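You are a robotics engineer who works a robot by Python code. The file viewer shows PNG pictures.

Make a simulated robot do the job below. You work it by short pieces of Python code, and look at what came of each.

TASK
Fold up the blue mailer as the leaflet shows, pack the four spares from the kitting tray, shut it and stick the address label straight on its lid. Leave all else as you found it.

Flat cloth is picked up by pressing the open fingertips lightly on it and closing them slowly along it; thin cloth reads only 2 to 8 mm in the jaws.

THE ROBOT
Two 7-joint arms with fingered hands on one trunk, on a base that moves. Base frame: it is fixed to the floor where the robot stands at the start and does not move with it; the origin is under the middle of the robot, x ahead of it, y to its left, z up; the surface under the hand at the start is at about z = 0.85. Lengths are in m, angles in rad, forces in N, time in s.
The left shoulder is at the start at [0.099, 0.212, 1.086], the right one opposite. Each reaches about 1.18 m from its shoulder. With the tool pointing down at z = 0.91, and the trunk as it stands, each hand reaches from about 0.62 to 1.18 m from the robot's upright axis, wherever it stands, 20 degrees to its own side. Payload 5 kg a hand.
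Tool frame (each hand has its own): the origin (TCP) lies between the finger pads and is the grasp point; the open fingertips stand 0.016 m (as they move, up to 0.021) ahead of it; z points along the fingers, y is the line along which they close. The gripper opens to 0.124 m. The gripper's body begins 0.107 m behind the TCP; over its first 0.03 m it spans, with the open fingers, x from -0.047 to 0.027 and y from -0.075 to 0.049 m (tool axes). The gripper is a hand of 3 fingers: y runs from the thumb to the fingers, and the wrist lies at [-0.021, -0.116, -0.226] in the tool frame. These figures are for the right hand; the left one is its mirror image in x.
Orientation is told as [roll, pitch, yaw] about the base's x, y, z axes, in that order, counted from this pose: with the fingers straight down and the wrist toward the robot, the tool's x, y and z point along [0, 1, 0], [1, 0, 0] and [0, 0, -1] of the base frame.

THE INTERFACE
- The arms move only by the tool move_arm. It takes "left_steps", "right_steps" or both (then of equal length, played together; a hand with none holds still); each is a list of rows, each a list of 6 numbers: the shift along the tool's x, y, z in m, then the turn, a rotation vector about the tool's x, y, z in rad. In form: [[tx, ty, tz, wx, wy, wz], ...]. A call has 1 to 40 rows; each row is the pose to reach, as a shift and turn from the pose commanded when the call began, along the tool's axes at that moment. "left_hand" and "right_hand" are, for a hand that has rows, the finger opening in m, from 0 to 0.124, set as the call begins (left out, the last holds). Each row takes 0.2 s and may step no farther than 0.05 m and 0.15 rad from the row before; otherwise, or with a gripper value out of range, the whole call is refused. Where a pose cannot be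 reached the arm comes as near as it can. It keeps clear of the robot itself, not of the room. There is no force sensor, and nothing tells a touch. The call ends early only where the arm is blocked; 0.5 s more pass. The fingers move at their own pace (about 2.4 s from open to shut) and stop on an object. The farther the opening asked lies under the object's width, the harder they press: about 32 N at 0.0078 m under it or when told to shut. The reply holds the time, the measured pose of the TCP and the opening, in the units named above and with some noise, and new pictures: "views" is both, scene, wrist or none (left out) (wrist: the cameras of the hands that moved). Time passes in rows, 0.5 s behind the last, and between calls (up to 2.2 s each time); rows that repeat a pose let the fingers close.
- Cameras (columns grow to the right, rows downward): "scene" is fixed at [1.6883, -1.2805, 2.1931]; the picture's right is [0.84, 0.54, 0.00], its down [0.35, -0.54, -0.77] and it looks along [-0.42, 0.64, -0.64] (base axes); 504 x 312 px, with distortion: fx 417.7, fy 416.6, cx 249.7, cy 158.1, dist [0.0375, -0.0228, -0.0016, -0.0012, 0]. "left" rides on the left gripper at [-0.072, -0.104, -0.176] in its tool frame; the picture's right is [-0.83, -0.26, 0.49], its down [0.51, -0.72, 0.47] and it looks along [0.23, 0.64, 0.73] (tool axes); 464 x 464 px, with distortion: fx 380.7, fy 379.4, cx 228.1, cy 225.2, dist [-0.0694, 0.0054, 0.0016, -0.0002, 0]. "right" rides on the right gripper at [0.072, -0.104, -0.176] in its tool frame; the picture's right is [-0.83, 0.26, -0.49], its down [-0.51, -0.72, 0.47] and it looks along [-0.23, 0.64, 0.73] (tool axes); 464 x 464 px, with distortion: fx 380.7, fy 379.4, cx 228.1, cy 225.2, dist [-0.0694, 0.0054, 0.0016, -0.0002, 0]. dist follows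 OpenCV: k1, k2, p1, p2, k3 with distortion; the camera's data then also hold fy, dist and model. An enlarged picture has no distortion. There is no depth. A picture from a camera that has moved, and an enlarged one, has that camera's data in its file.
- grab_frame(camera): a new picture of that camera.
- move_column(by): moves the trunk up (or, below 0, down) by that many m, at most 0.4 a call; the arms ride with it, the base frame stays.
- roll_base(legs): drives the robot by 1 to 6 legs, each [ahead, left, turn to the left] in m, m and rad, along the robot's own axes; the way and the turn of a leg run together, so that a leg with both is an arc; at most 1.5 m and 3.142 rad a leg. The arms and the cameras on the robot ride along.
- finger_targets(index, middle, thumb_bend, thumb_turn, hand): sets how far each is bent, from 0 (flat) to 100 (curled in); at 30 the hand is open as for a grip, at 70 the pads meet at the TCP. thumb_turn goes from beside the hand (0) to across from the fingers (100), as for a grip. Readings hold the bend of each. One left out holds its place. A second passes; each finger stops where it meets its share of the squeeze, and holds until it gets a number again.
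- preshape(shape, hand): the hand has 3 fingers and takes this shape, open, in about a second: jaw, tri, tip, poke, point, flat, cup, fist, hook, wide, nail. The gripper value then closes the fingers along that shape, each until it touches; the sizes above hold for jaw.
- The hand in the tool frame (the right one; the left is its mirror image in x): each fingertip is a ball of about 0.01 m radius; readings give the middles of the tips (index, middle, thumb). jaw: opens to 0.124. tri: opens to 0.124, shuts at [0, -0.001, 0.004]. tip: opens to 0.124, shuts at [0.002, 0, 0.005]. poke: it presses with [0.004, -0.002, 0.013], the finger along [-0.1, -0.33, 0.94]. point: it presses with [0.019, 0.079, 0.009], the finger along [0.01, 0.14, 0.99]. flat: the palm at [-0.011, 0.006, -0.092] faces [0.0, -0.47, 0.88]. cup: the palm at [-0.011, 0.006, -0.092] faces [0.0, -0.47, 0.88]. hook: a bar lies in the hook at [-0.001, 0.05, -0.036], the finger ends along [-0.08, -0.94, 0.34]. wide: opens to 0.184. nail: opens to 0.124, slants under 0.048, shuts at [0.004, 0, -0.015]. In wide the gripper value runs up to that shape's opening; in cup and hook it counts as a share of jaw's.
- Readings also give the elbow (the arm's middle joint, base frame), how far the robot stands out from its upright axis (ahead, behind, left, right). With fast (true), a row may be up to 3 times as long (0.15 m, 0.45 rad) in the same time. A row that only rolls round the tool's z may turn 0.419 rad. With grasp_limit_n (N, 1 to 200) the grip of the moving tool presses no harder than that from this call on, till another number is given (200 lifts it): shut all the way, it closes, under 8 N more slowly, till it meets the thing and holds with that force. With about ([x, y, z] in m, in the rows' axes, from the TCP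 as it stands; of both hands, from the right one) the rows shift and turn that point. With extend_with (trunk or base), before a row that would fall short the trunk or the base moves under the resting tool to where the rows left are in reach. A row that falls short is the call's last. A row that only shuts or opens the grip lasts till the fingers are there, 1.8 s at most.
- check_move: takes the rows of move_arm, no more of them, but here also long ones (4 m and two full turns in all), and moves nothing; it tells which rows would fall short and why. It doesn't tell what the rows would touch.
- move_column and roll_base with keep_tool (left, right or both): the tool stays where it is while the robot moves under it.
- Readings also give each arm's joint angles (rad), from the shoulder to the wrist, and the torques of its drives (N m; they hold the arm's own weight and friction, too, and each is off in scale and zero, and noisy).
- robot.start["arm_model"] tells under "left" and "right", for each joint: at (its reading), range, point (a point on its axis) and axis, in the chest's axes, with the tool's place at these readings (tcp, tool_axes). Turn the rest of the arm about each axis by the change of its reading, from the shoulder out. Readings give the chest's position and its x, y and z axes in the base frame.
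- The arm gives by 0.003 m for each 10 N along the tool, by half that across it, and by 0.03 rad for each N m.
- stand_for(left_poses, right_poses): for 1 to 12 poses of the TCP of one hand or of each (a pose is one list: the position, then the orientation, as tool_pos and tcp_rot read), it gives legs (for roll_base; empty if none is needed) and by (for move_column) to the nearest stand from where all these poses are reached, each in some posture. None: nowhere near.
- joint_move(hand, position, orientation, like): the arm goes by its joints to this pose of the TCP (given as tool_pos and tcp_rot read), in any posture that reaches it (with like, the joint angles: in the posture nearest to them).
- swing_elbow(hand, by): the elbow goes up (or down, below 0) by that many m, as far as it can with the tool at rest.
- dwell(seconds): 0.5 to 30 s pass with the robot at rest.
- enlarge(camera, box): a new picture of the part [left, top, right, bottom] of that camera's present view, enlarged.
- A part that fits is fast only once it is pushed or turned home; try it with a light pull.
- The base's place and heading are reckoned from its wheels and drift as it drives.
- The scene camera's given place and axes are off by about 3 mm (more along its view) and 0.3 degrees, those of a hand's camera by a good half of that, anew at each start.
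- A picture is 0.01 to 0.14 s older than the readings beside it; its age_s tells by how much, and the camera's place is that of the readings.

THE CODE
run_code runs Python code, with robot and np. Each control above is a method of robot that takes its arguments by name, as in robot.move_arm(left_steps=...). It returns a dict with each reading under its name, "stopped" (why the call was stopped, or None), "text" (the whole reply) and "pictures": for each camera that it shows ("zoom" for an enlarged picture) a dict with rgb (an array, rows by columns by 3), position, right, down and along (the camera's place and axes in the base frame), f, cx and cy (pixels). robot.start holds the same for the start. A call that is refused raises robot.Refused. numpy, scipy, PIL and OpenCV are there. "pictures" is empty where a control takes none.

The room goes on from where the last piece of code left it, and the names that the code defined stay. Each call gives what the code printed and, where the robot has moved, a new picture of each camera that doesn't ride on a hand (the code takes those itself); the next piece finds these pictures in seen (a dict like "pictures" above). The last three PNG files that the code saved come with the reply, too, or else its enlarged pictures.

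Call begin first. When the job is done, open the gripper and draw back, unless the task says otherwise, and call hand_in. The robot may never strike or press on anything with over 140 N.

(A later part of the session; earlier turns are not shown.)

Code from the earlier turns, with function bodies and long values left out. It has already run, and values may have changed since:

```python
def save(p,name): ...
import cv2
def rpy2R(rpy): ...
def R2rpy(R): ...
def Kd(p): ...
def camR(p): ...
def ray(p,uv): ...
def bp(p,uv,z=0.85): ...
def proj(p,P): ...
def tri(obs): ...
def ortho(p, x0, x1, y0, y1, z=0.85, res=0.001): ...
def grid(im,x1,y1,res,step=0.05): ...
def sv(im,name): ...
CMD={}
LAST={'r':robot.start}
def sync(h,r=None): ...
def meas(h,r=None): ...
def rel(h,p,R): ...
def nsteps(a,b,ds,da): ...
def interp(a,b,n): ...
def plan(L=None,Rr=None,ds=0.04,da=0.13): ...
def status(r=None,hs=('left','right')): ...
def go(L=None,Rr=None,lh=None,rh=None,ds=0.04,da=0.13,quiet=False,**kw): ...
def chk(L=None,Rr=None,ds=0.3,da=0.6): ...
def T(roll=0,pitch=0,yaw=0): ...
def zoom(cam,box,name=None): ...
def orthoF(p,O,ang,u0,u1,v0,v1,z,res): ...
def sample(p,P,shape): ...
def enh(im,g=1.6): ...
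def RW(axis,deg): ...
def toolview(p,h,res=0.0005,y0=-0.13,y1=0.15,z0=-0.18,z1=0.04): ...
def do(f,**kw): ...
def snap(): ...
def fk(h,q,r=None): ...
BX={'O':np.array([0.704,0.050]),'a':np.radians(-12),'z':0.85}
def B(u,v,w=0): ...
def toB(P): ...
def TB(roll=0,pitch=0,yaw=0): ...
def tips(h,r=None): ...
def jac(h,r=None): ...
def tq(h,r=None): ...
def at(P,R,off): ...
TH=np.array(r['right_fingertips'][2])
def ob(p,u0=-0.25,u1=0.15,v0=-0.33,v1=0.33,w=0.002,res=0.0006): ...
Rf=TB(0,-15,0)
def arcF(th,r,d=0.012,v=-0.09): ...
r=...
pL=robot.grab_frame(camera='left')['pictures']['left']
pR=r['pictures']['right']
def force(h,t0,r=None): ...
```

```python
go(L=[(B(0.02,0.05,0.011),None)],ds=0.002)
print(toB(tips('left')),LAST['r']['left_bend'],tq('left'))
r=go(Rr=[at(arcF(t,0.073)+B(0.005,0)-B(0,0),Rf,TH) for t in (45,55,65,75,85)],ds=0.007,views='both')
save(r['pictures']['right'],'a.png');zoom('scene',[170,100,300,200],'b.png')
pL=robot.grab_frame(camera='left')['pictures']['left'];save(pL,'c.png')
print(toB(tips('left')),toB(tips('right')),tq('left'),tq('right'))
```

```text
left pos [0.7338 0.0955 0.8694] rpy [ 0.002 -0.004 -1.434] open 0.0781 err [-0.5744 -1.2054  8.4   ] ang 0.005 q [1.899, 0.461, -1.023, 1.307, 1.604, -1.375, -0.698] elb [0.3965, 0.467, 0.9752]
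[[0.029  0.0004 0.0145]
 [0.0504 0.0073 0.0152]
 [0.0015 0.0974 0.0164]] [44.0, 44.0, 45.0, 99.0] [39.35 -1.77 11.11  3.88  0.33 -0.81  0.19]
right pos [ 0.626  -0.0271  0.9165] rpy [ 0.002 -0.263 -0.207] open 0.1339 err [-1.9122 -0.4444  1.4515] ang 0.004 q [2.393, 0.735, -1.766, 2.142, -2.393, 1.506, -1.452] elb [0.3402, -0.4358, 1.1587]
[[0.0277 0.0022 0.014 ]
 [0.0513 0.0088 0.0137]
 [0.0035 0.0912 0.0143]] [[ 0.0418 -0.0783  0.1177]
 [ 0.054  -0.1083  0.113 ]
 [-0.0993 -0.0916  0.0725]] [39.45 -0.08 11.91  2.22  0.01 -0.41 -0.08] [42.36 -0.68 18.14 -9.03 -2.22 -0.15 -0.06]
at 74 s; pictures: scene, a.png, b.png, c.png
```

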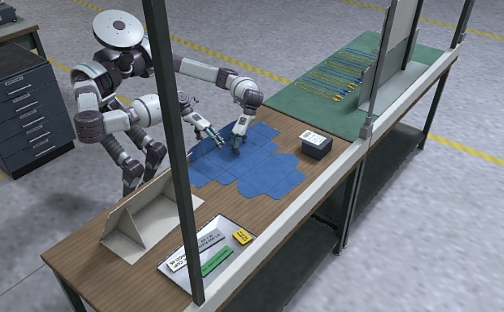

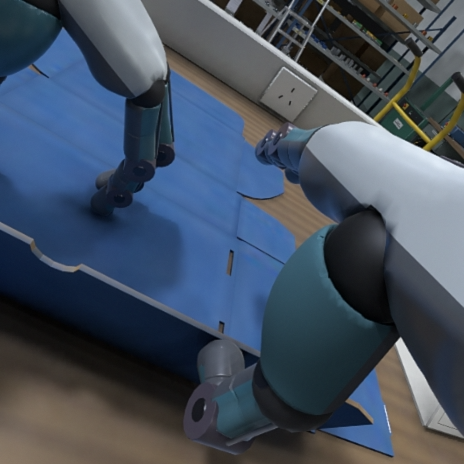

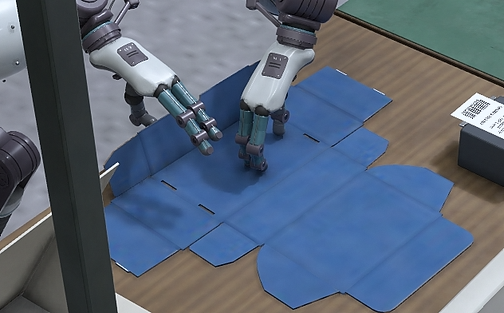

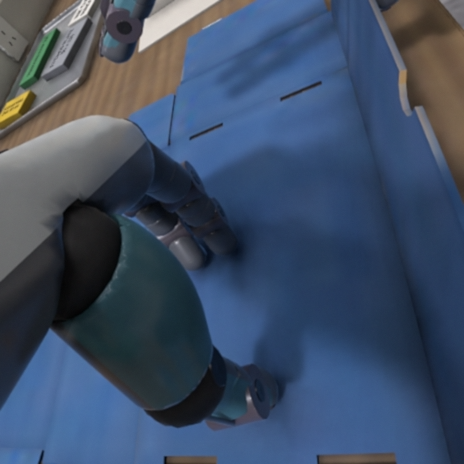

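```python
def rect(u0,u1,v0,v1): return [(u0,v0),(u1,v0),(u1,v1),(u0,v1)]
PAN={'base':(None,None,None,rect(-.082,.082,-.128,.128)),
 'F':('base',(-.082,0),(0,1),rect(-.164,-.082,-.1255,.1255)),
 'K':('base',(.082,0),(0,-1),rect(.082,.162,-.1255,.1255)),
 'lid':('K',(.162,0),(0,-1),rect(.162,.322,-.118,.118)),
 'tuck':('lid',(.322,0),(0,-1),[(.322,-.113),(.38,-.113),(.393,-.107),(.398,-.095),(.398,.095),(.393,.107),(.38,.113),(.322,.113)])}
for n,s in(('L',1),('R',-1)):
    ear=[(.085,.1255),(.085,.2),(.089,.203),(.145,.203),(.157,.178),(.161,.1255)]
    PAN['eF'+n]=('F',(0,s*.1255),(s,0),[(-a,s*b) for a,b in ear])
    PAN['eK'+n]=('K',(0,s*.1255),(s,0),[(a,s*b) for a,b in ear])
    PAN['w'+n]=('lid',(0,s*.118),(s,0),[(a,s*b) for a,b in[(.165,.118),(.170,.136),(.182,.154),(.2,.170),(.233,.189),(.292,.189),(.315,.118)]])
    PAN['S'+n]=('base',(0,s*.128),(s,0),rect(-.083,.083,s*.128,s*.21))
    PAN['p'+n]=('S'+n,(0,s*.21),(s,0),rect(-.079,.079,s*.21,s*.216))
    PAN['I'+n]=('p'+n,(0,s*.216),(s,0),[(a,s*b) for a,b in[(-.079,.216),(-.076,.296),(-.058,.296),(-.056,.3),(-.031,.3),(-.029,.296),(.029,.296),(.031,.3),(.056,.3),(.058,.296),(.076,.296),(.079,.216)]])
ANG={k:0. for k in PAN}
HW=0.003
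def PT(name,pts,A=None):
    # flat (u,v[,n]) -> box coords
    A=ANG if A is None else {**ANG,**A}
    P=np.atleast_2d(np.array(pts,float))
    if P.shape[1]==2:P=np.c_[P,np.zeros(len(P))]
    while PAN[name][0] is not None:
        par,o,ax,_=PAN[name];o=np.array([*o,0.]);Rm=RW([*ax,0],A[name])
        P=(P-o)@Rm.T+o;name=par
    return P+[0,0,HW]
def BW(P): return np.array([B(*q) for q in np.atleast_2d(P)])
def line3(im,p,a,b,col,sc):
    P=np.linspace(a,b,8)
    Q=(P-p['position'])@camR(p)
    ok=(Q[:,2]>0.02)&((Q[:,0]**2+Q[:,1]**2)<1.2*Q[:,2]**2)
    if ok.sum()<2:return
    uv=(proj(p,P[ok])+0.5)*sc-0.5
    cv2.polylines(im,[np.round(uv*16).astype(np.int32)],False,col,1,cv2.LINE_AA,4)
def ov(p,sc=2,A=None,names=None,pts=None,g=1.25):
    im=enh(cv2.resize(np.asarray(p['rgb']).astype(np.uint8),None,fx=sc,fy=sc,interpolation=cv2.INTER_CUBIC),g)
    o=im.copy()
    for n in (names if names is not None else PAN):
        W=BW(PT(n,PAN[n][3],A))
        for i in range(len(W)):line3(o,p,W[i],W[(i+1)%len(W)],(255,255,0),sc)
    if names is None or 'base' in names:
      for su in(1,-1):
        for s in(1,-1):
            W=BW(PT('base',rect(su*.027,su*.061,s*.1197,s*.1243)))
            for i in range(4):line3(o,p,W[i],W[(i+1)%4],(255,0,0),sc)
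    if pts is not None:
        for uv in proj(p,pts): cv2.circle(o,tuple(int(x) for x in (uv+.5)*sc),4,(0,255,0),1)
    return cv2.addWeighted(im,0.35,o,0.65,0)
def reg(obs,setit=True):
    # obs: (pic,uv,(u,v,w))
    from scipy.optimize import least_squares
    def f(x):
        c,s=np.cos(x[2]),np.sin(x[2]);e=[]
        for p,uv,q in obs:
            P=np.array([x[0]+c*q[0]-s*q[1],x[1]+s*q[0]+c*q[1],BX['z']+q[2]])
            o,v=ray(p,uv);d=P-o;e+=list(d-v*(d@v))
        return e
    s=least_squares(f,[*BX['O'],BX['a']])
    print('O',s.x[:2],'a',np.degrees(s.x[2]),'shift',toB([*s.x[:2],0.85])[:2],'res mm',np.linalg.norm(np.reshape(s.fun,(-1,3)),axis=1)*1000)
    if setit: BX['O']=s.x[:2].copy();BX['a']=s.x[2]
pR=r['pictures']['right']
reg([(pL,(321,82),(-.061,-.122,HW)),(pL,(280,99),(-.027,-.122,HW)),(pL,(222,124),(.027,-.122,HW)),(pL,(190,138),(.061,-.122,HW)),(pL,(216,457),(.027,.1197,HW)),(pL,(318,455),(-.027,.1197,HW)),(pL,(396,453),(-.061,.1197,HW))])
ANG['F']=80
sv(np.hstack([ov(pL),ov(pR)]),'a.png')
```

```text
O [0.7127 0.0524] a -9.862365393927224 shift [0.008  0.0022] res mm [1.0325 0.7886 0.3399 1.3391 0.6603 0.205  0.403 ]
at 74 s; pictures: a.png
```

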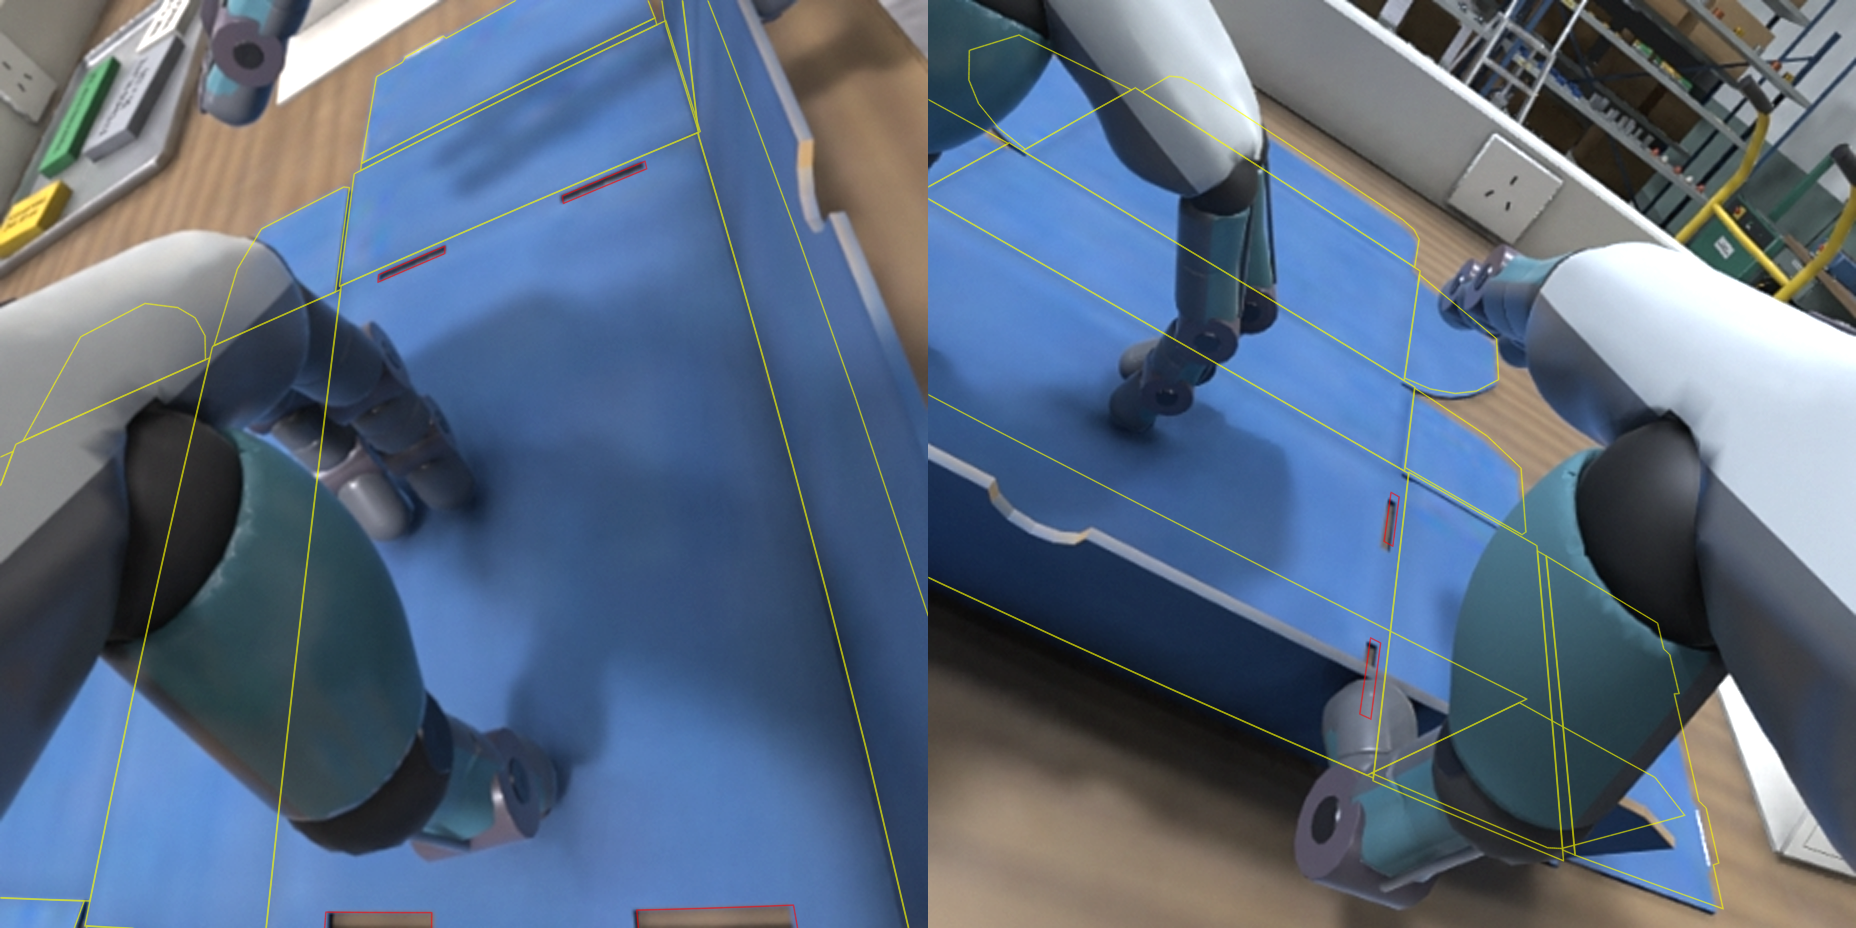

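```python
def fitang(name,obs,lo=-10,hi=190,setit=True):
    # obs: (pic,uv,flat point)
    best=None
    for a in np.arange(lo,hi,0.5):
        e=0
        for p,uv,q in obs:
            P=BW(PT(name,[q],{name:a}))[0];o,v=ray(p,uv);d=P-o;e+=np.sum((d-v*(d@v))**2)
        if best is None or e<best[0]:best=(e,a)
    print(name,best[1],'res mm %.1f'%(1000*np.sqrt(best[0]/len(obs))))
    if setit:ANG[name]=best[1]
    return best[1]
fitang('F',[(pL,(399,70),(-.164,-.011)),(pL,(415,107),(-.164,.011))])
fitang('F',[(pR,(81,265),(-.164,-.011)),(pR,(34,239),(-.164,.011))])
def gf(h): return robot.grab_frame(camera=h)['pictures'][h]
Rf=TB(0,-15,0)
def arcF(th,r,d=0.015,v=-0.075):
    t=np.radians(th);return B(-0.082-r*np.cos(t)-d*np.sin(t),v,0.003+r*np.sin(t)-d*np.cos(t))
r=go(Rr=[at(arcF(t,0.071),Rf,TH) for t in (80,90,100,108)],ds=0.007)
p1=gf('left')
r=go(Rr=[at(arcF(t,0.073),Rf,TH) for t in (90,70,50,35)],ds=0.01)
p2=gf('left');p3=gf('right')
sv(np.hstack([ov(p1,1.5,{'F':105}),ov(p2,1.5),ov(p3,1.5)]),'a.png')
```

```text
F 75.0 res mm 1.6
F 73.0 res mm 1.4
right pos [ 0.6598 -0.0169  0.9218] rpy [-0.001 -0.263 -0.168] open 0.1339 err [-2.6209  0.9193  4.2676] ang 0.004 q [2.384, 0.707, -1.754, 2.051, -2.388, 1.438, -1.525] elb [0.3477, -0.4268, 1.1563]
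right pos [ 0.5832 -0.0066  0.8762] rpy [-0.001 -0.261 -0.172] open 0.1312 err [-4.269  -1.8112  1.244 ] ang 0.001 q [2.32, 0.716, -1.791, 2.229, -2.48, 1.55, -1.379] elb [0.3488, -0.4308, 1.1358]
at 79 s; pictures: scene
```

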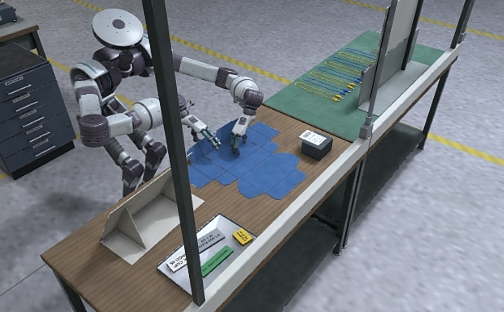

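```python
sv(np.hstack([ov(p1,1.5,{'F':105}),ov(p2,1.5)]),'a.png');sv(ov(p3,1.5),'b.png')
```

```text
at 79 s; pictures: a.png, b.png
```

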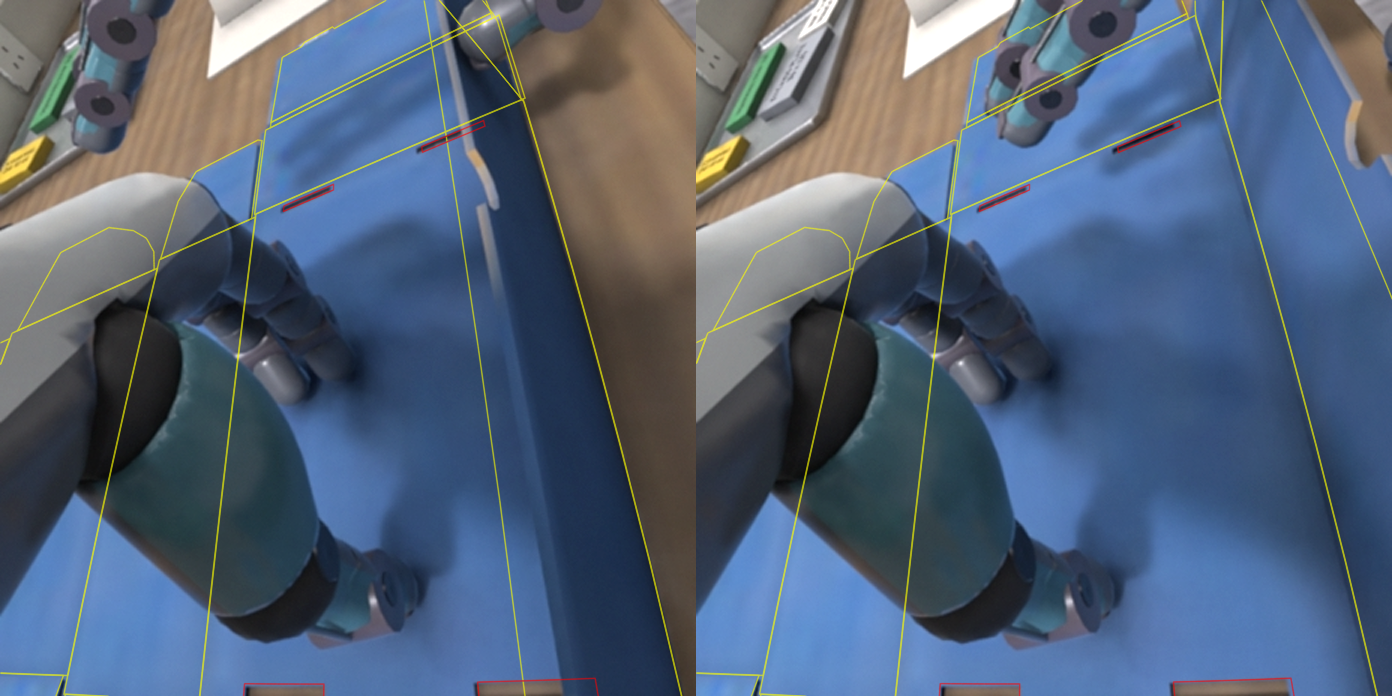

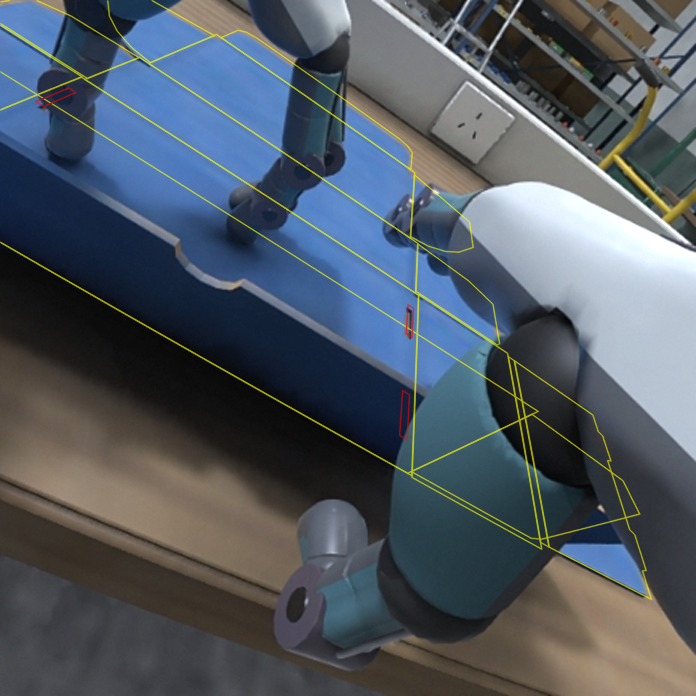

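```python
fitang('F',[(p1,(468/1.5,152/1.5),(-.164,-.011)),(p1,(479/1.5,205/1.5),(-.164,.011))])
fitang('F',[(p2,((1353-696)/1.5,102/1.5),(-.164,-.011)),(p2,((1375-696)/1.5,156/1.5),(-.164,.011))])
r=go(Rr=[at(arcF(t,0.071),Rf,TH) for t in (50,65,80,90,100,110,120,128,133)],ds=0.01)
p1=gf('left')
r=go(Rr=[at(arcF(t,0.073),Rf,TH) for t in (120,105,90,70,55)],ds=0.01)
p2=gf('left')
sv(np.hstack([ov(p1,1.5,{'F':128}),ov(p2,1.5,{'F':90})]),'a.png')
```

```text
F 101.0 res mm 1.3
F 64.5 res mm 2.3
right pos [ 0.6882 -0.0234  0.9095] rpy [-0.001 -0.26  -0.172] open 0.1335 err [-3.558  -0.4804  1.9717] ang 0.002 q [2.353, 0.696, -1.756, 1.976, -2.405, 1.388, -1.559] elb [0.3512, -0.4206, 1.1485]
right pos [ 0.5994 -0.0076  0.8979] rpy [-0.001 -0.263 -0.172] open 0.1309 err [-2.1019 -0.3716  1.3334] ang 0.002 q [2.356, 0.717, -1.768, 2.196, -2.431, 1.532, -1.419] elb [0.3482, -0.4312, 1.1472]
at 85 s; pictures: scene, a.png
```

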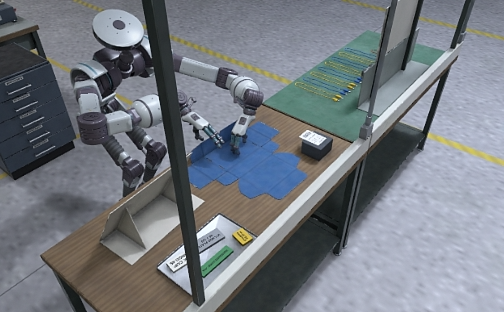

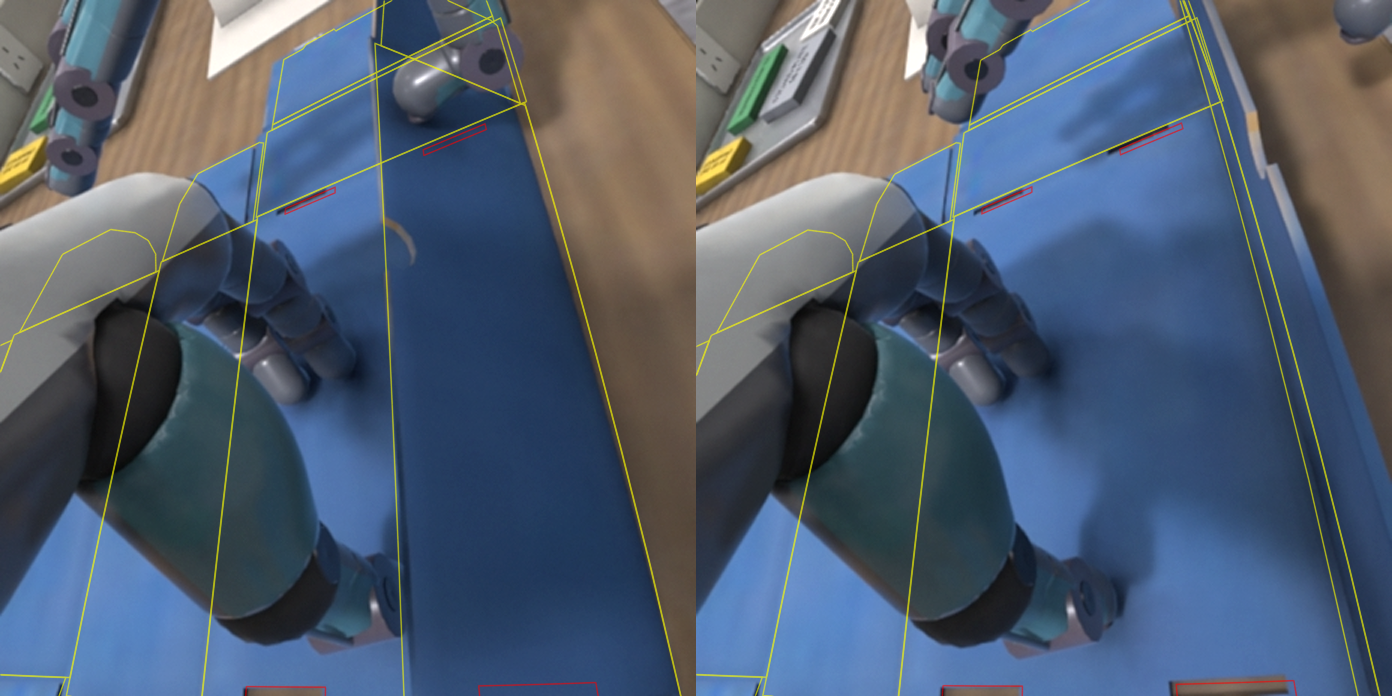

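```python
def px(x,y,sc=1.5,ox=0): return ((x-ox+0.5)/sc-0.5,(y+0.5)/sc-0.5)
reg([(p2,px(1170,127,ox=696),(-.061,-.122,HW)),(p2,px(1107,152,ox=696),(-.027,-.122,HW)),(p2,px(1024,189,ox=696),(.027,-.122,HW)),(p2,px(974,212,ox=696),(.061,-.122,HW)),(p2,px(1019,686,ox=696),(.027,.1197,HW)),(p2,px(1170,682,ox=696),(-.027,.1197,HW)),(p2,px(1284,677,ox=696),(-.061,.1197,HW))])
fitang('F',[(p2,px(1248,112,ox=696),(-.164,-.011)),(p2,px(1266,166,ox=696),(-.164,.011))])
do('dwell',seconds=20)
p3=gf('left')
sv(np.hstack([ov(p2,1.5),ov(p3,1.5)]),'a.png')
```

```text
O [0.7161 0.0508] a -9.063691181249265 shift [ 0.0036 -0.001 ] res mm [0.6065 1.9395 1.6666 1.0045 1.041  0.9227 1.0791]
F 81.0 res mm 0.8
at 105 s; pictures: scene, a.png
```

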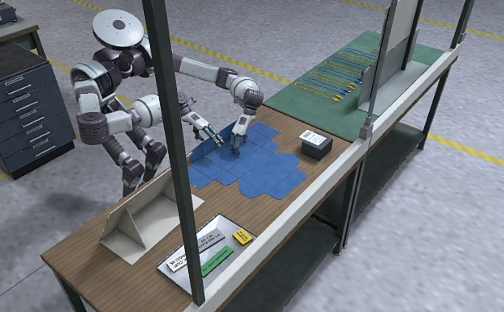

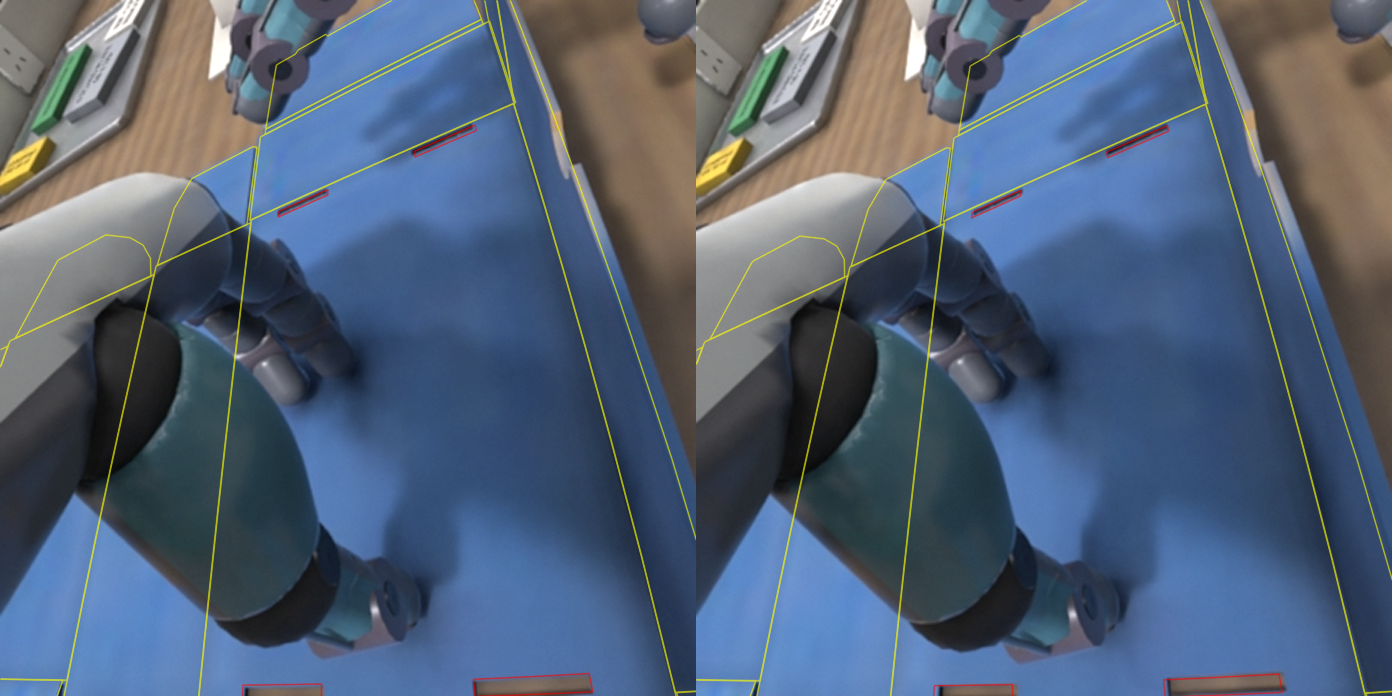

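```python
p0=CMD['left'][0]
go(L=[(p0+[0,0,0.025],None),(B(0.035,0.035,0.035),TB(0,0,-85))],lh=0.09)
go(L=[(B(0.035,0.035,0.012),None)],ds=0.005)
Rf=TB(0,-15,0)
r=go(Rr=[at(arcF(t,0.071,v=-0.08),Rf,TH) for t in (65,80,90,100,110,120,128,136,143)],ds=0.01)
p1=gf('left')
r=go(Rr=[at(arcF(t,0.073,v=-0.08),Rf,TH) for t in (135,120,105,90,70,60)],ds=0.01)
p2=gf('left');p3=gf('right')
sv(np.hstack([ov(p1,1.5,{'F':136}),ov(p2,1.5,{'F':90})]),'a.png');sv(ov(p3,1.5,{'F':90}),'b.png')
```

```text
left pos [0.7551 0.0794 0.8884] rpy [-0.002 -0.006 -1.642] open 0.091 err [-1.0729 -0.4368  3.4   ] ang 0.006 q [1.951, 0.347, -1.016, 1.094, 1.684, -1.497, -0.963] elb [0.4175, 0.4159, 1.0026]
left pos [0.7547 0.0781 0.8672] rpy [ 0.005 -0.006 -1.641] open 0.0906 err [-1.4729 -1.7368  5.2   ] ang 0.008 q [1.929, 0.353, -1.035, 1.098, 1.679, -1.47, -0.977] elb [0.4165, 0.4158, 0.9941]
right pos [ 0.7018 -0.0321  0.9042] rpy [-0.003 -0.259 -0.16 ] open 0.1331 err [-3.7264 -0.7266  4.1194] ang 0.005 q [2.332, 0.707, -1.752, 1.948, -2.421, 1.354, -1.588] elb [0.3512, -0.4254, 1.1443]
right pos [ 0.6069 -0.0156  0.9028] rpy [-0.001 -0.263 -0.162] open 0.1311 err [-2.6733  0.4665  1.708 ] ang 0.004 q [2.351, 0.737, -1.768, 2.183, -2.436, 1.504, -1.447] elb [0.3404, -0.4376, 1.1514]
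at 115 s; pictures: scene, a.png, b.png
```

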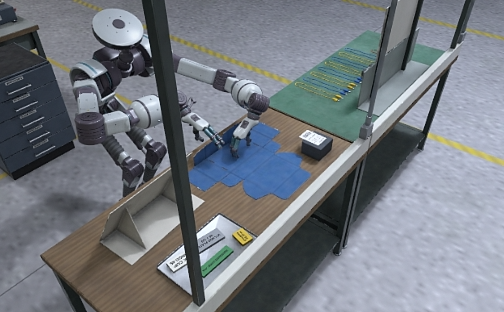

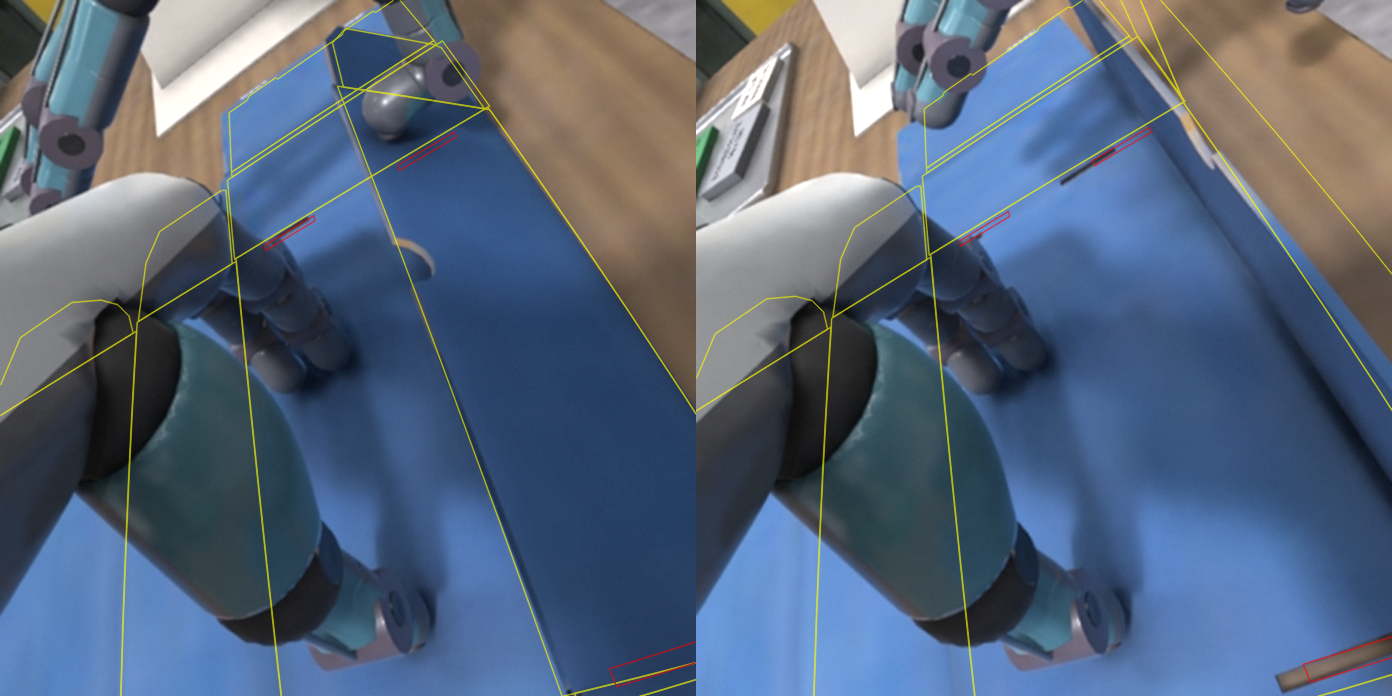

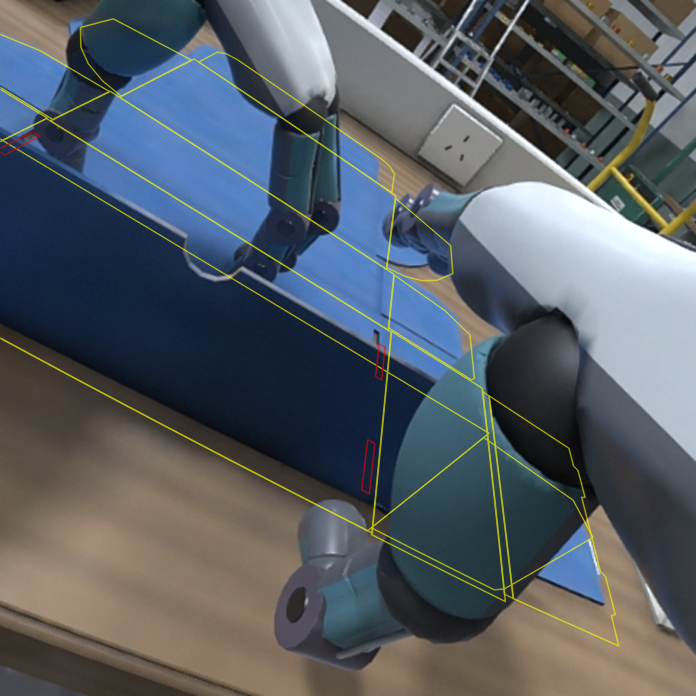

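```python
reg([(p2,px(1115,150,ox=696),(-.061,-.122,HW)),(p2,px(1061,182,ox=696),(-.027,-.122,HW)),(p2,px(982,235,ox=696),(.027,-.122,HW)),(p2,px(1276,677,ox=696),(-.027,.1197,HW)),(p3,px(376,330),(.061,-.122,HW))])
fitang('F',[(p2,px(1181,112,ox=696),(-.164,-.011)),(p2,px(1212,155,ox=696),(-.164,.011)),(p3,px(243,268),(-.164,-.011)),(p3,px(186,234),(-.164,.011))])
status();print(toB(tips('left')),LAST['r']['left_bend'],tq('left'))
r=go(Rr=[(CMD['right'][0]+[-0.01,0,0.05],None),(B(-0.1,-0.1,0.14),TB(0,-10,15))],views='wrist')
p=r['pictures']['right'];c=proj(p,CMD['left'][0]+[0,0,0.02])[0];print(c)
sv(ov(p),'a.png')
zoom('right',[max(0,c[0]-100),max(0,c[1]-100),c[0]+100,c[1]+100],'b.png')
```

```text
O [0.73   0.0507] a -6.535013145083775 shift [0.0137 0.0021] res mm [1.5796 0.881  0.5986 0.4398 3.5148]
F 90.5 res mm 3.0
left pos [0.7556 0.0791 0.8684] rpy [ 0.005 -0.009 -1.64 ] open 0.0907 err [-0.5729 -0.7368  6.4   ] ang 0.010 q [1.925, 0.353, -1.031, 1.096, 1.677, -1.466, -0.979] elb [0.4165, 0.4158, 0.9941]
right pos [ 0.6069 -0.0156  0.9028] rpy [-0.001 -0.263 -0.162] open 0.1311 err [-2.6733  0.4665  1.708 ] ang 0.004 q [2.351, 0.737, -1.768, 2.183, -2.436, 1.504, -1.447] elb [0.3404, -0.4376, 1.1514]
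[[ 0.0164 -0.023   0.0141]
 [ 0.0409 -0.023   0.0141]
 [ 0.0198  0.0868  0.0138]] [41.0, 41.0, 40.0, 99.0] [41.89 -2.28  9.72  4.43  0.01 -0.82  0.2 ]
right pos [ 0.6163 -0.038   0.9911] rpy [-0.001 -0.178  0.145] open 0.1311 err [-2.933 -0.749  1.1  ] ang 0.005 q [2.454, 0.873, -1.669, 2.117, -2.136, 1.227, -1.913] elb [0.2919, -0.4849, 1.1826]
[116.1475 189.3627]
at 117 s; pictures: scene, a.png, b.png
```

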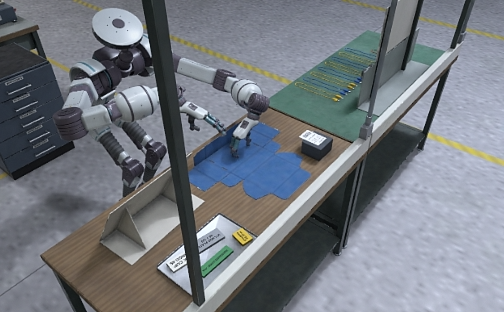

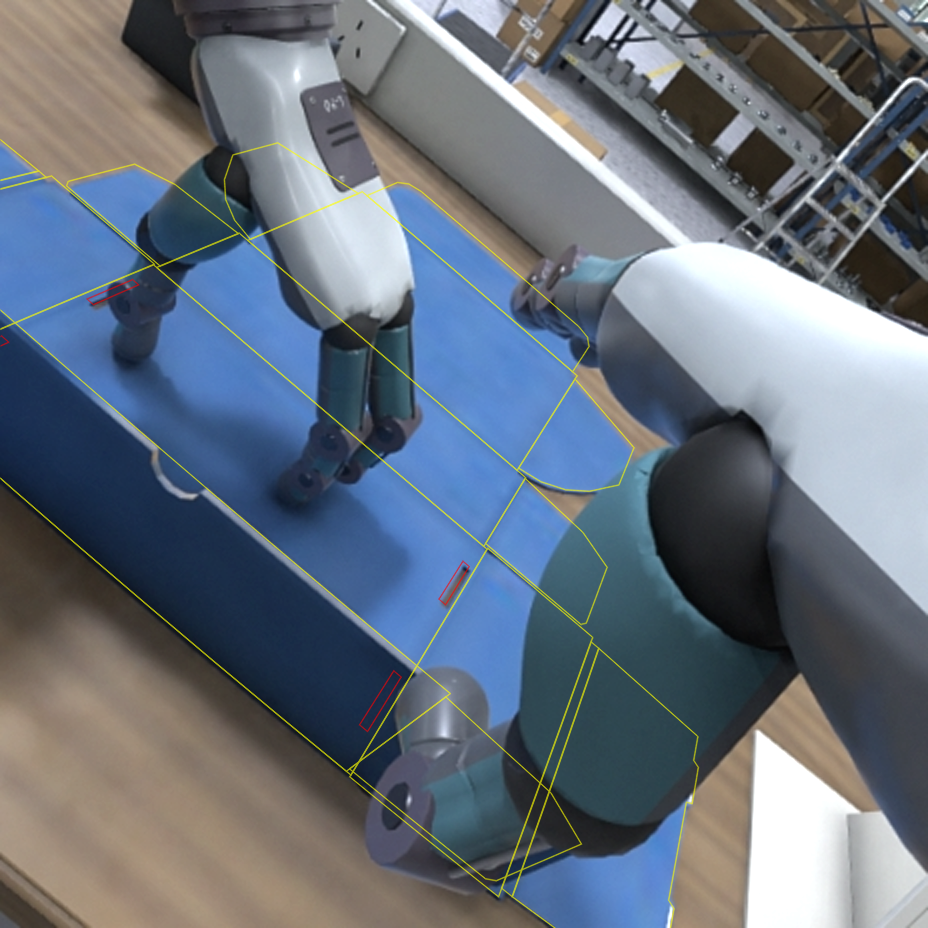

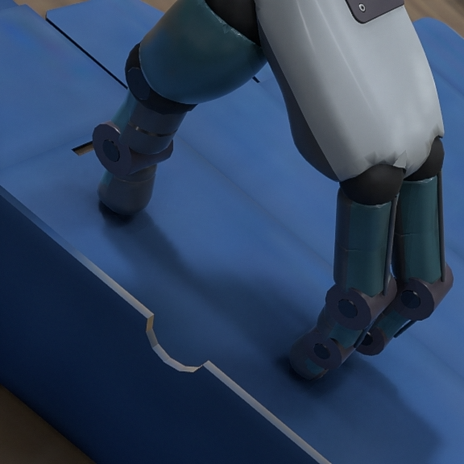

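```python
ANG['F']=90
go(L=[(CMD['left'][0]+[0,0,0.13],None),(B(0.1,0.25,0.15),TB(0,0,-55))])
do('preshape',shape='nail',hand='left');go(L=[(None,None)],lh=0.044,quiet=True)
r=do('finger_targets',index=0,middle=0,hand='left')
do('preshape',shape='jaw',hand='right')
r=go(Rr=[(B(0.03,0.0,0.15),TB(0,0,60))],rh=0.124)
r=do('dwell',seconds=2)
print(r['left_fingertips'],r['left_bend'],r['right_fingertips'])
THL=np.array(r['left_fingertips'][2])
pL=gf('left');pR=gf('right')
sv(np.hstack([ov(pL,1.8),ov(pR,1.8)]),'a.png')
```

```text
left pos [0.8585 0.2881 1.0016] rpy [ 0.001  0.    -1.072] open 0.0893 err [0.7329 0.3872 1.6   ] ang 0.002 q [2.131, 0.473, -0.984, 0.822, 1.587, -1.464, -0.759] elb [0.4064, 0.4708, 1.0864]
right pos [0.7351 0.0323 0.9991] rpy [-0.012 -0.026  0.806] open 0.1163 err [-24.6694 -15.0039  -0.9   ] ang 0.130 q [2.313, 0.625, -1.478, 1.536, -1.574, 1.066, -3.011] elb [0.3706, -0.3942, 1.1474]
[[-0.0156, 0.1186, -0.0301], [0.0154, 0.1298, -0.0238], [-0.0034, -0.0327, -0.0175]] [0.0, 1.0, 37.0, 100.0] [[0.0098, 0.0712, 0.0035], [-0.0161, 0.0709, 0.0048], [0.0, -0.0719, 0.0019]]
at 130 s; pictures: scene, a.png
```

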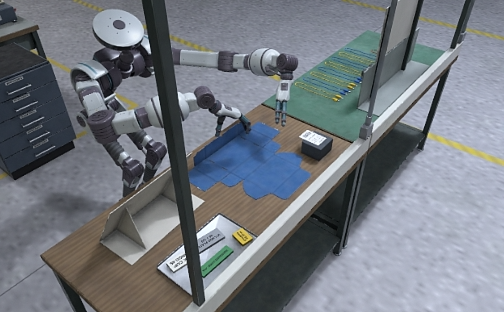

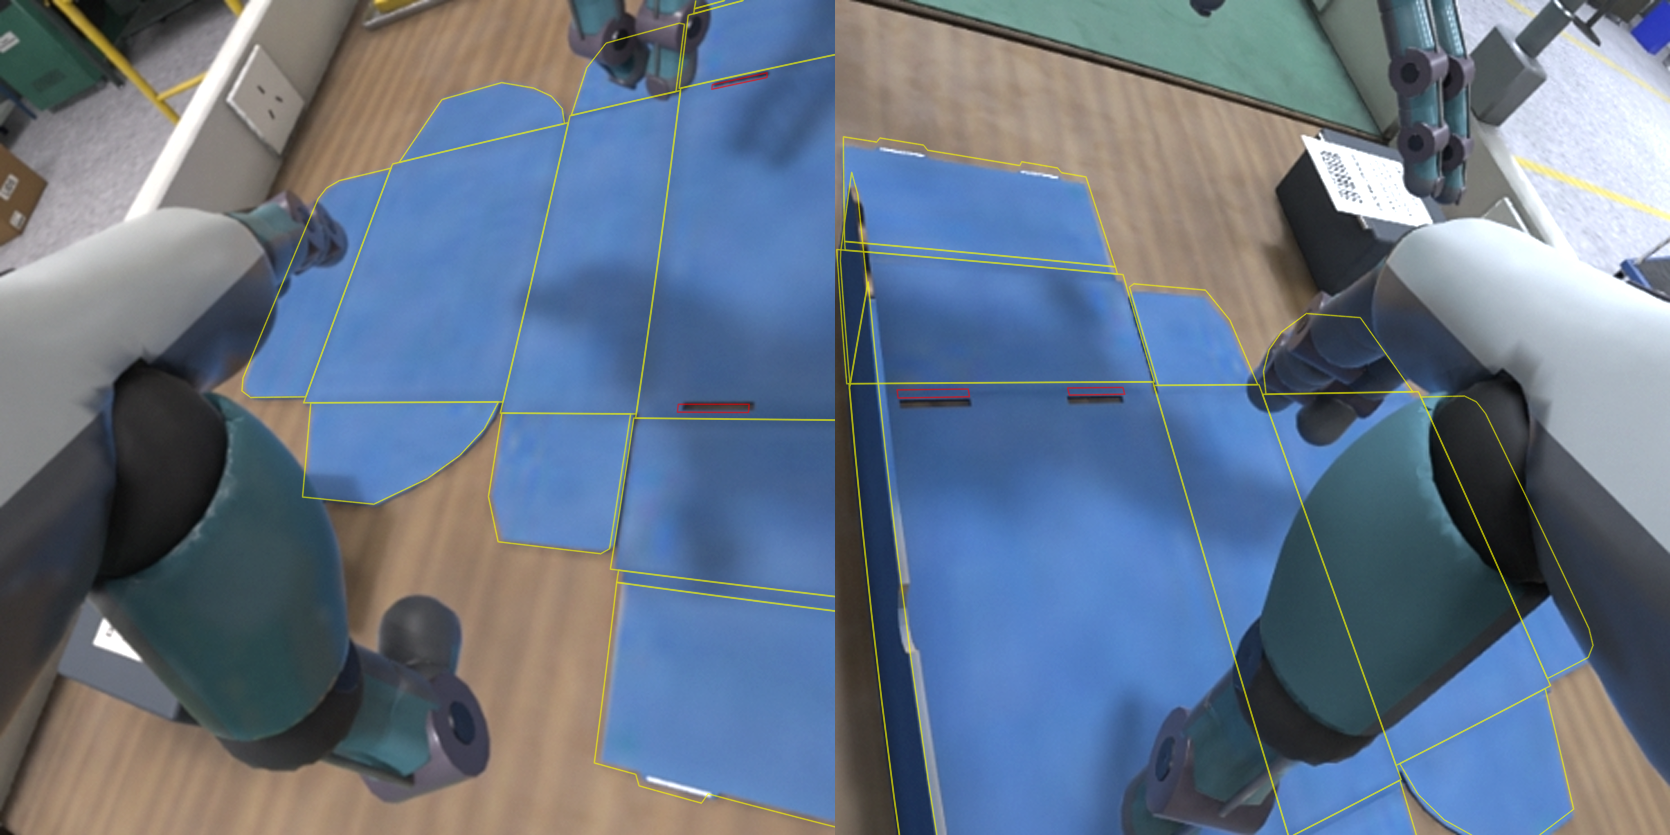

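```python
sync('right')
_go=go
def go(L=None,Rr=None,ds=0.04,da=0.13,check=True,**kw):
    if check:
        P=plan(L,Rr,ds,da);n=len(next(iter(P.values())))
        idx=sorted(set(np.linspace(0,n-1,min(n,40)).round().astype(int)))
        t=robot.check_move(**{h+'_steps':[[float(x) for x in rel(h,*P[h][i])] for i in idx] for h in P})['text']
        if 'every row is in reach' not in t:
            print(t);raise RuntimeError('out of reach (%d rows)'%n)
    r=_go(L,Rr,ds=ds,da=da,**kw)
    if 'short' in r['text']:
        print('SHORT',r['text'][:400])
        for h,w in(('left',L),('right',Rr)):
            if w is not None: sync(h)
    return r
r=go(Rr=[(CMD['right'][0]+[0,0,0.05],None)])
r=go(Rr=[([0.62,-0.15,1.25],T(0,0,10))],L=[([0.8,0.4,1.1],None)])
```

```text
right hand would fall short: row 1, 2 (row 1: joint 7 at its end (1 is at the shoulder); short by 0.008 m and 0.0 rad; another posture of the arm reaches the last pose; with extend_with the robot looks for a place from which the rows are in reach)
right fingertips at the last pose, as now bent (base frame): [[0.778, 0.091, 1.047], [0.796, 0.073, 1.047], [0.685, -0.019, 1.046]]
Traceback (most recent call last):
  File "code36", line 17, in <module>
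    r=go(Rr=[(CMD['right'][0]+[0,0,0.05],None)])
  File "code36", line 10, in go
    print(t);raise RuntimeError('out of reach (%d rows)'%n)
             ^^^^^^^^^^^^^^^^^^^^^^^^^^^^^^^^^^^^^^^^^^^^^^
RuntimeError: out of reach (2 rows)
at 133 s; pictures: scene
```

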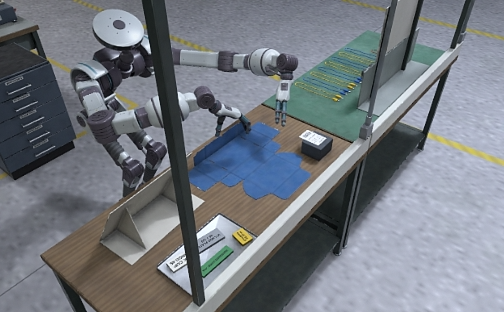

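```python
r=go(Rr=[(CMD['right'][0]+[-0.02,-0.02,0.05],T(0,0,30)),([0.62,-0.12,1.28],T(0,0,10))],L=[([0.8,0.4,1.1],None)])
q=np.array(r['right_joint angles']);q2=q.copy();q2[4]+=np.pi;q2[5]*=-1;q2[6]+=np.pi
print(q,q2,fk('right',q2)[0],fk('right',q)[0])
```

```text
left pos [0.8    0.4004 1.1033] rpy [ 0.003  0.002 -1.072] open 0.1375 err [0.  0.4 3.3] ang 0.004 q [2.22, 0.632, -0.935, 0.894, 1.639, -1.639, -0.77] elb [0.3684, 0.5407, 1.127]
right pos [ 0.62   -0.1195  1.2832] rpy [0.001 0.006 0.176] open 0.1163 err [0.  0.5 3.2] ang 0.006 q [2.698, 0.794, -1.361, 1.63, -1.581, 1.614, -2.454] elb [0.2772, -0.4581, 1.2744]
[ 2.698  0.794 -1.361  1.63  -1.581  1.614 -2.454] [ 2.698   0.794  -1.361   1.63    1.5606 -1.614   0.6876] [ 0.6198 -0.1198  1.283 ] [ 0.6197 -0.1196  1.2829]
at 139 s; pictures: scene
```

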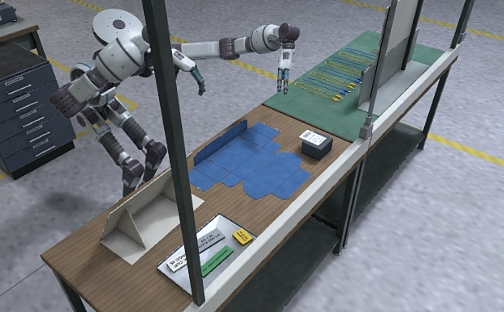

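```python
q2=[2.4,0.8,-1.0,1.6,1.5,-1.7,0.6]
try:
    r=do('joint_move',hand='right',position=[0.66,-0.12,1.28],orientation=[0,0,0.175],like=q2);sync('right');status()
except robot.Refused as e: print(e)
```

```text
left pos [0.7999 0.4002 1.1034] rpy [ 0.003  0.002 -1.072] open 0.1375 err [-0.1  0.2  3.4] ang 0.004 q [2.222, 0.632, -0.935, 0.894, 1.639, -1.639, -0.77] elb [0.3684, 0.541, 1.1263]
right pos [ 0.6592 -0.12    1.2797] rpy [-0.002 -0.001  0.174] open 0.1163 err [0. 0. 0.] ang 0.000 q [2.546, 0.717, -1.173, 1.532, 1.421, -1.693, 0.621] elb [0.3215, -0.4311, 1.239]
at 148 s; pictures: scene
```

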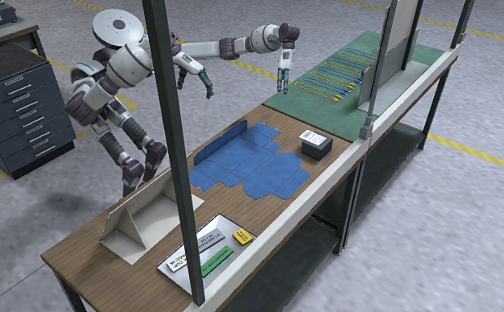

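```python
go(Rr=[(B(0.03,-0.01,0.2),TB(0,0,70)),(B(0.03,-0.01,0.04),None)],L=[at(B(0.198,0.199,0.18),TB(0,0,-55),THL)])
go(Rr=[(B(0.03,-0.01,0.011),None)],ds=0.005)
print(toB(tips('right')),LAST['r']['right_bend'])
Rn=TB(0,0,-55)
go(L=[at(B(0.198,0.199,0.03),Rn,THL)],ds=0.02)
def feel(h,poses,thr=2.0,axis=2,sign=1,verbose=True):
    t0=None;e0=None
    for ps in poses:
        r=go(**{('L' if h=='left' else 'Rr'):[ps]},quiet=True,check=False)
        e=(meas(h)[0]-CMD[h][0])*1000
        if t0 is None:t0=tq(h);e0=e
        F=-force(h,t0)
        if verbose:print(toB(CMD[h][0]),'err',e.round(1),'F',F.round(1),'tips w',toB(tips(h))[:,2])
        if sign*(e[axis]-e0[axis])>thr: break
    return r
feel('left',[at(B(0.198,0.199,w),Rn,THL) for w in np.arange(0.024,0.005,-0.0015)],thr=2.0)
pL=gf('left');pR=gf('right')
sv(np.hstack([ov(pL,1.8),ov(pR,1.8)]),'a.png')
```

```text
left hand would fall short: row 6, 7, 8, 9, 10, 11, 12 (row 6: the arm is stretched; short by 0.035 m and 0.0 rad; no clear posture reaches the last pose from here; it does with the base 0.2 m ahead and 0.0 to the left; with extend_with the robot looks for a place from which the rows are in reach)
left fingertips at the last pose, as now bent (base frame): [[1.009, 0.087, 1.044], [1.042, 0.092, 1.038], [0.949, 0.226, 1.031]]
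right fingertips at the last pose, as now bent (base frame): [[0.782, 0.106, 0.887], [0.805, 0.095, 0.886], [0.726, -0.027, 0.888]]
Traceback (most recent call last):
  File "code39", line 2, in <module>
    go(Rr=[(B(0.03,-0.01,0.2),TB(0,0,70)),(B(0.03,-0.01,0.04),None)],L=[at(B(0.198,0.199,0.18),TB(0,0,-55),THL)])
    ~~^^^^^^^^^^^^^^^^^^^^^^^^^^^^^^^^^^^^^^^^^^^^^^^^^^^^^^^^^^^^^^^^^^^^^^^^^^^^^^^^^^^^^^^^^^^^^^^^^^^^^^^^^^^
  File "code36", line 10, in go
    print(t);raise RuntimeError('out of reach (%d rows)'%n)
             ^^^^^^^^^^^^^^^^^^^^^^^^^^^^^^^^^^^^^^^^^^^^^^
RuntimeError: out of reach (12 rows)
at 151 s; pictures: scene
```

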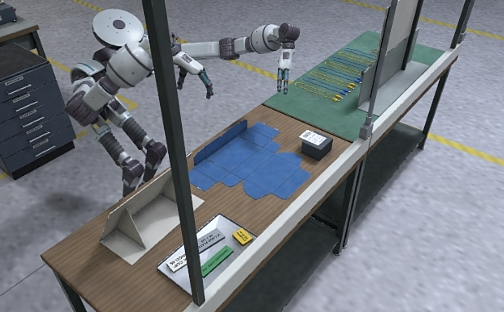

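```python
go(L=[([0.72,0.38,1.12],None)],Rr=[([0.62,-0.12,1.25],T(0,0,30))])
r=do('roll_base',legs=[[0.13,0,0]]);sync('left');sync('right');print(r['robot x, y, heading'])
go(Rr=[(B(0.03,-0.01,0.2),TB(0,0,70)),(B(0.03,-0.01,0.08),None)],L=[at(B(0.198,0.199,0.16),TB(0,0,-55),THL)])
pL=gf('left');pR=gf('right')
sv(np.hstack([ov(pL,1.8),ov(pR,1.8)]),'a.png')
```

```text
left pos [0.7202 0.3797 1.1228] rpy [ 0.004  0.002 -1.071] open 0.1375 err [ 0.2 -0.3  2.8] ang 0.005 q [2.175, 0.785, -0.922, 1.255, 1.714, -1.63, -0.553] elb [0.3246, 0.5991, 1.1092]
right pos [ 0.6204 -0.1213  1.2494] rpy [ 0.004 -0.004  0.52 ] open 0.1163 err [ 0.4 -1.3 -0.6] ang 0.007 q [2.452, 0.803, -1.082, 1.637, 1.58, -1.614, 0.358] elb [0.3067, -0.4659, 1.2012]
[-0.0021, 0.0706, -0.002]
left pos [0.9677 0.2018 0.9898] rpy [ 0.004  0.001 -1.073] open 0.1375 err [-0.2006  3.0356 -2.7   ] ang 0.004 q [2.094, 0.449, -1.012, 0.986, 1.557, -1.403, -0.593] elb [0.5368, 0.4582, 1.0692]
right pos [0.7608 0.0406 0.9285] rpy [-0.003 -0.001  1.103] open 0.1163 err [ 2.1687  3.2312 -1.5   ] ang 0.006 q [2.007, 0.688, -1.19, 1.768, 1.517, -1.208, -0.068] elb [0.4826, -0.4191, 1.0341]
at 161 s; pictures: scene, a.png
```

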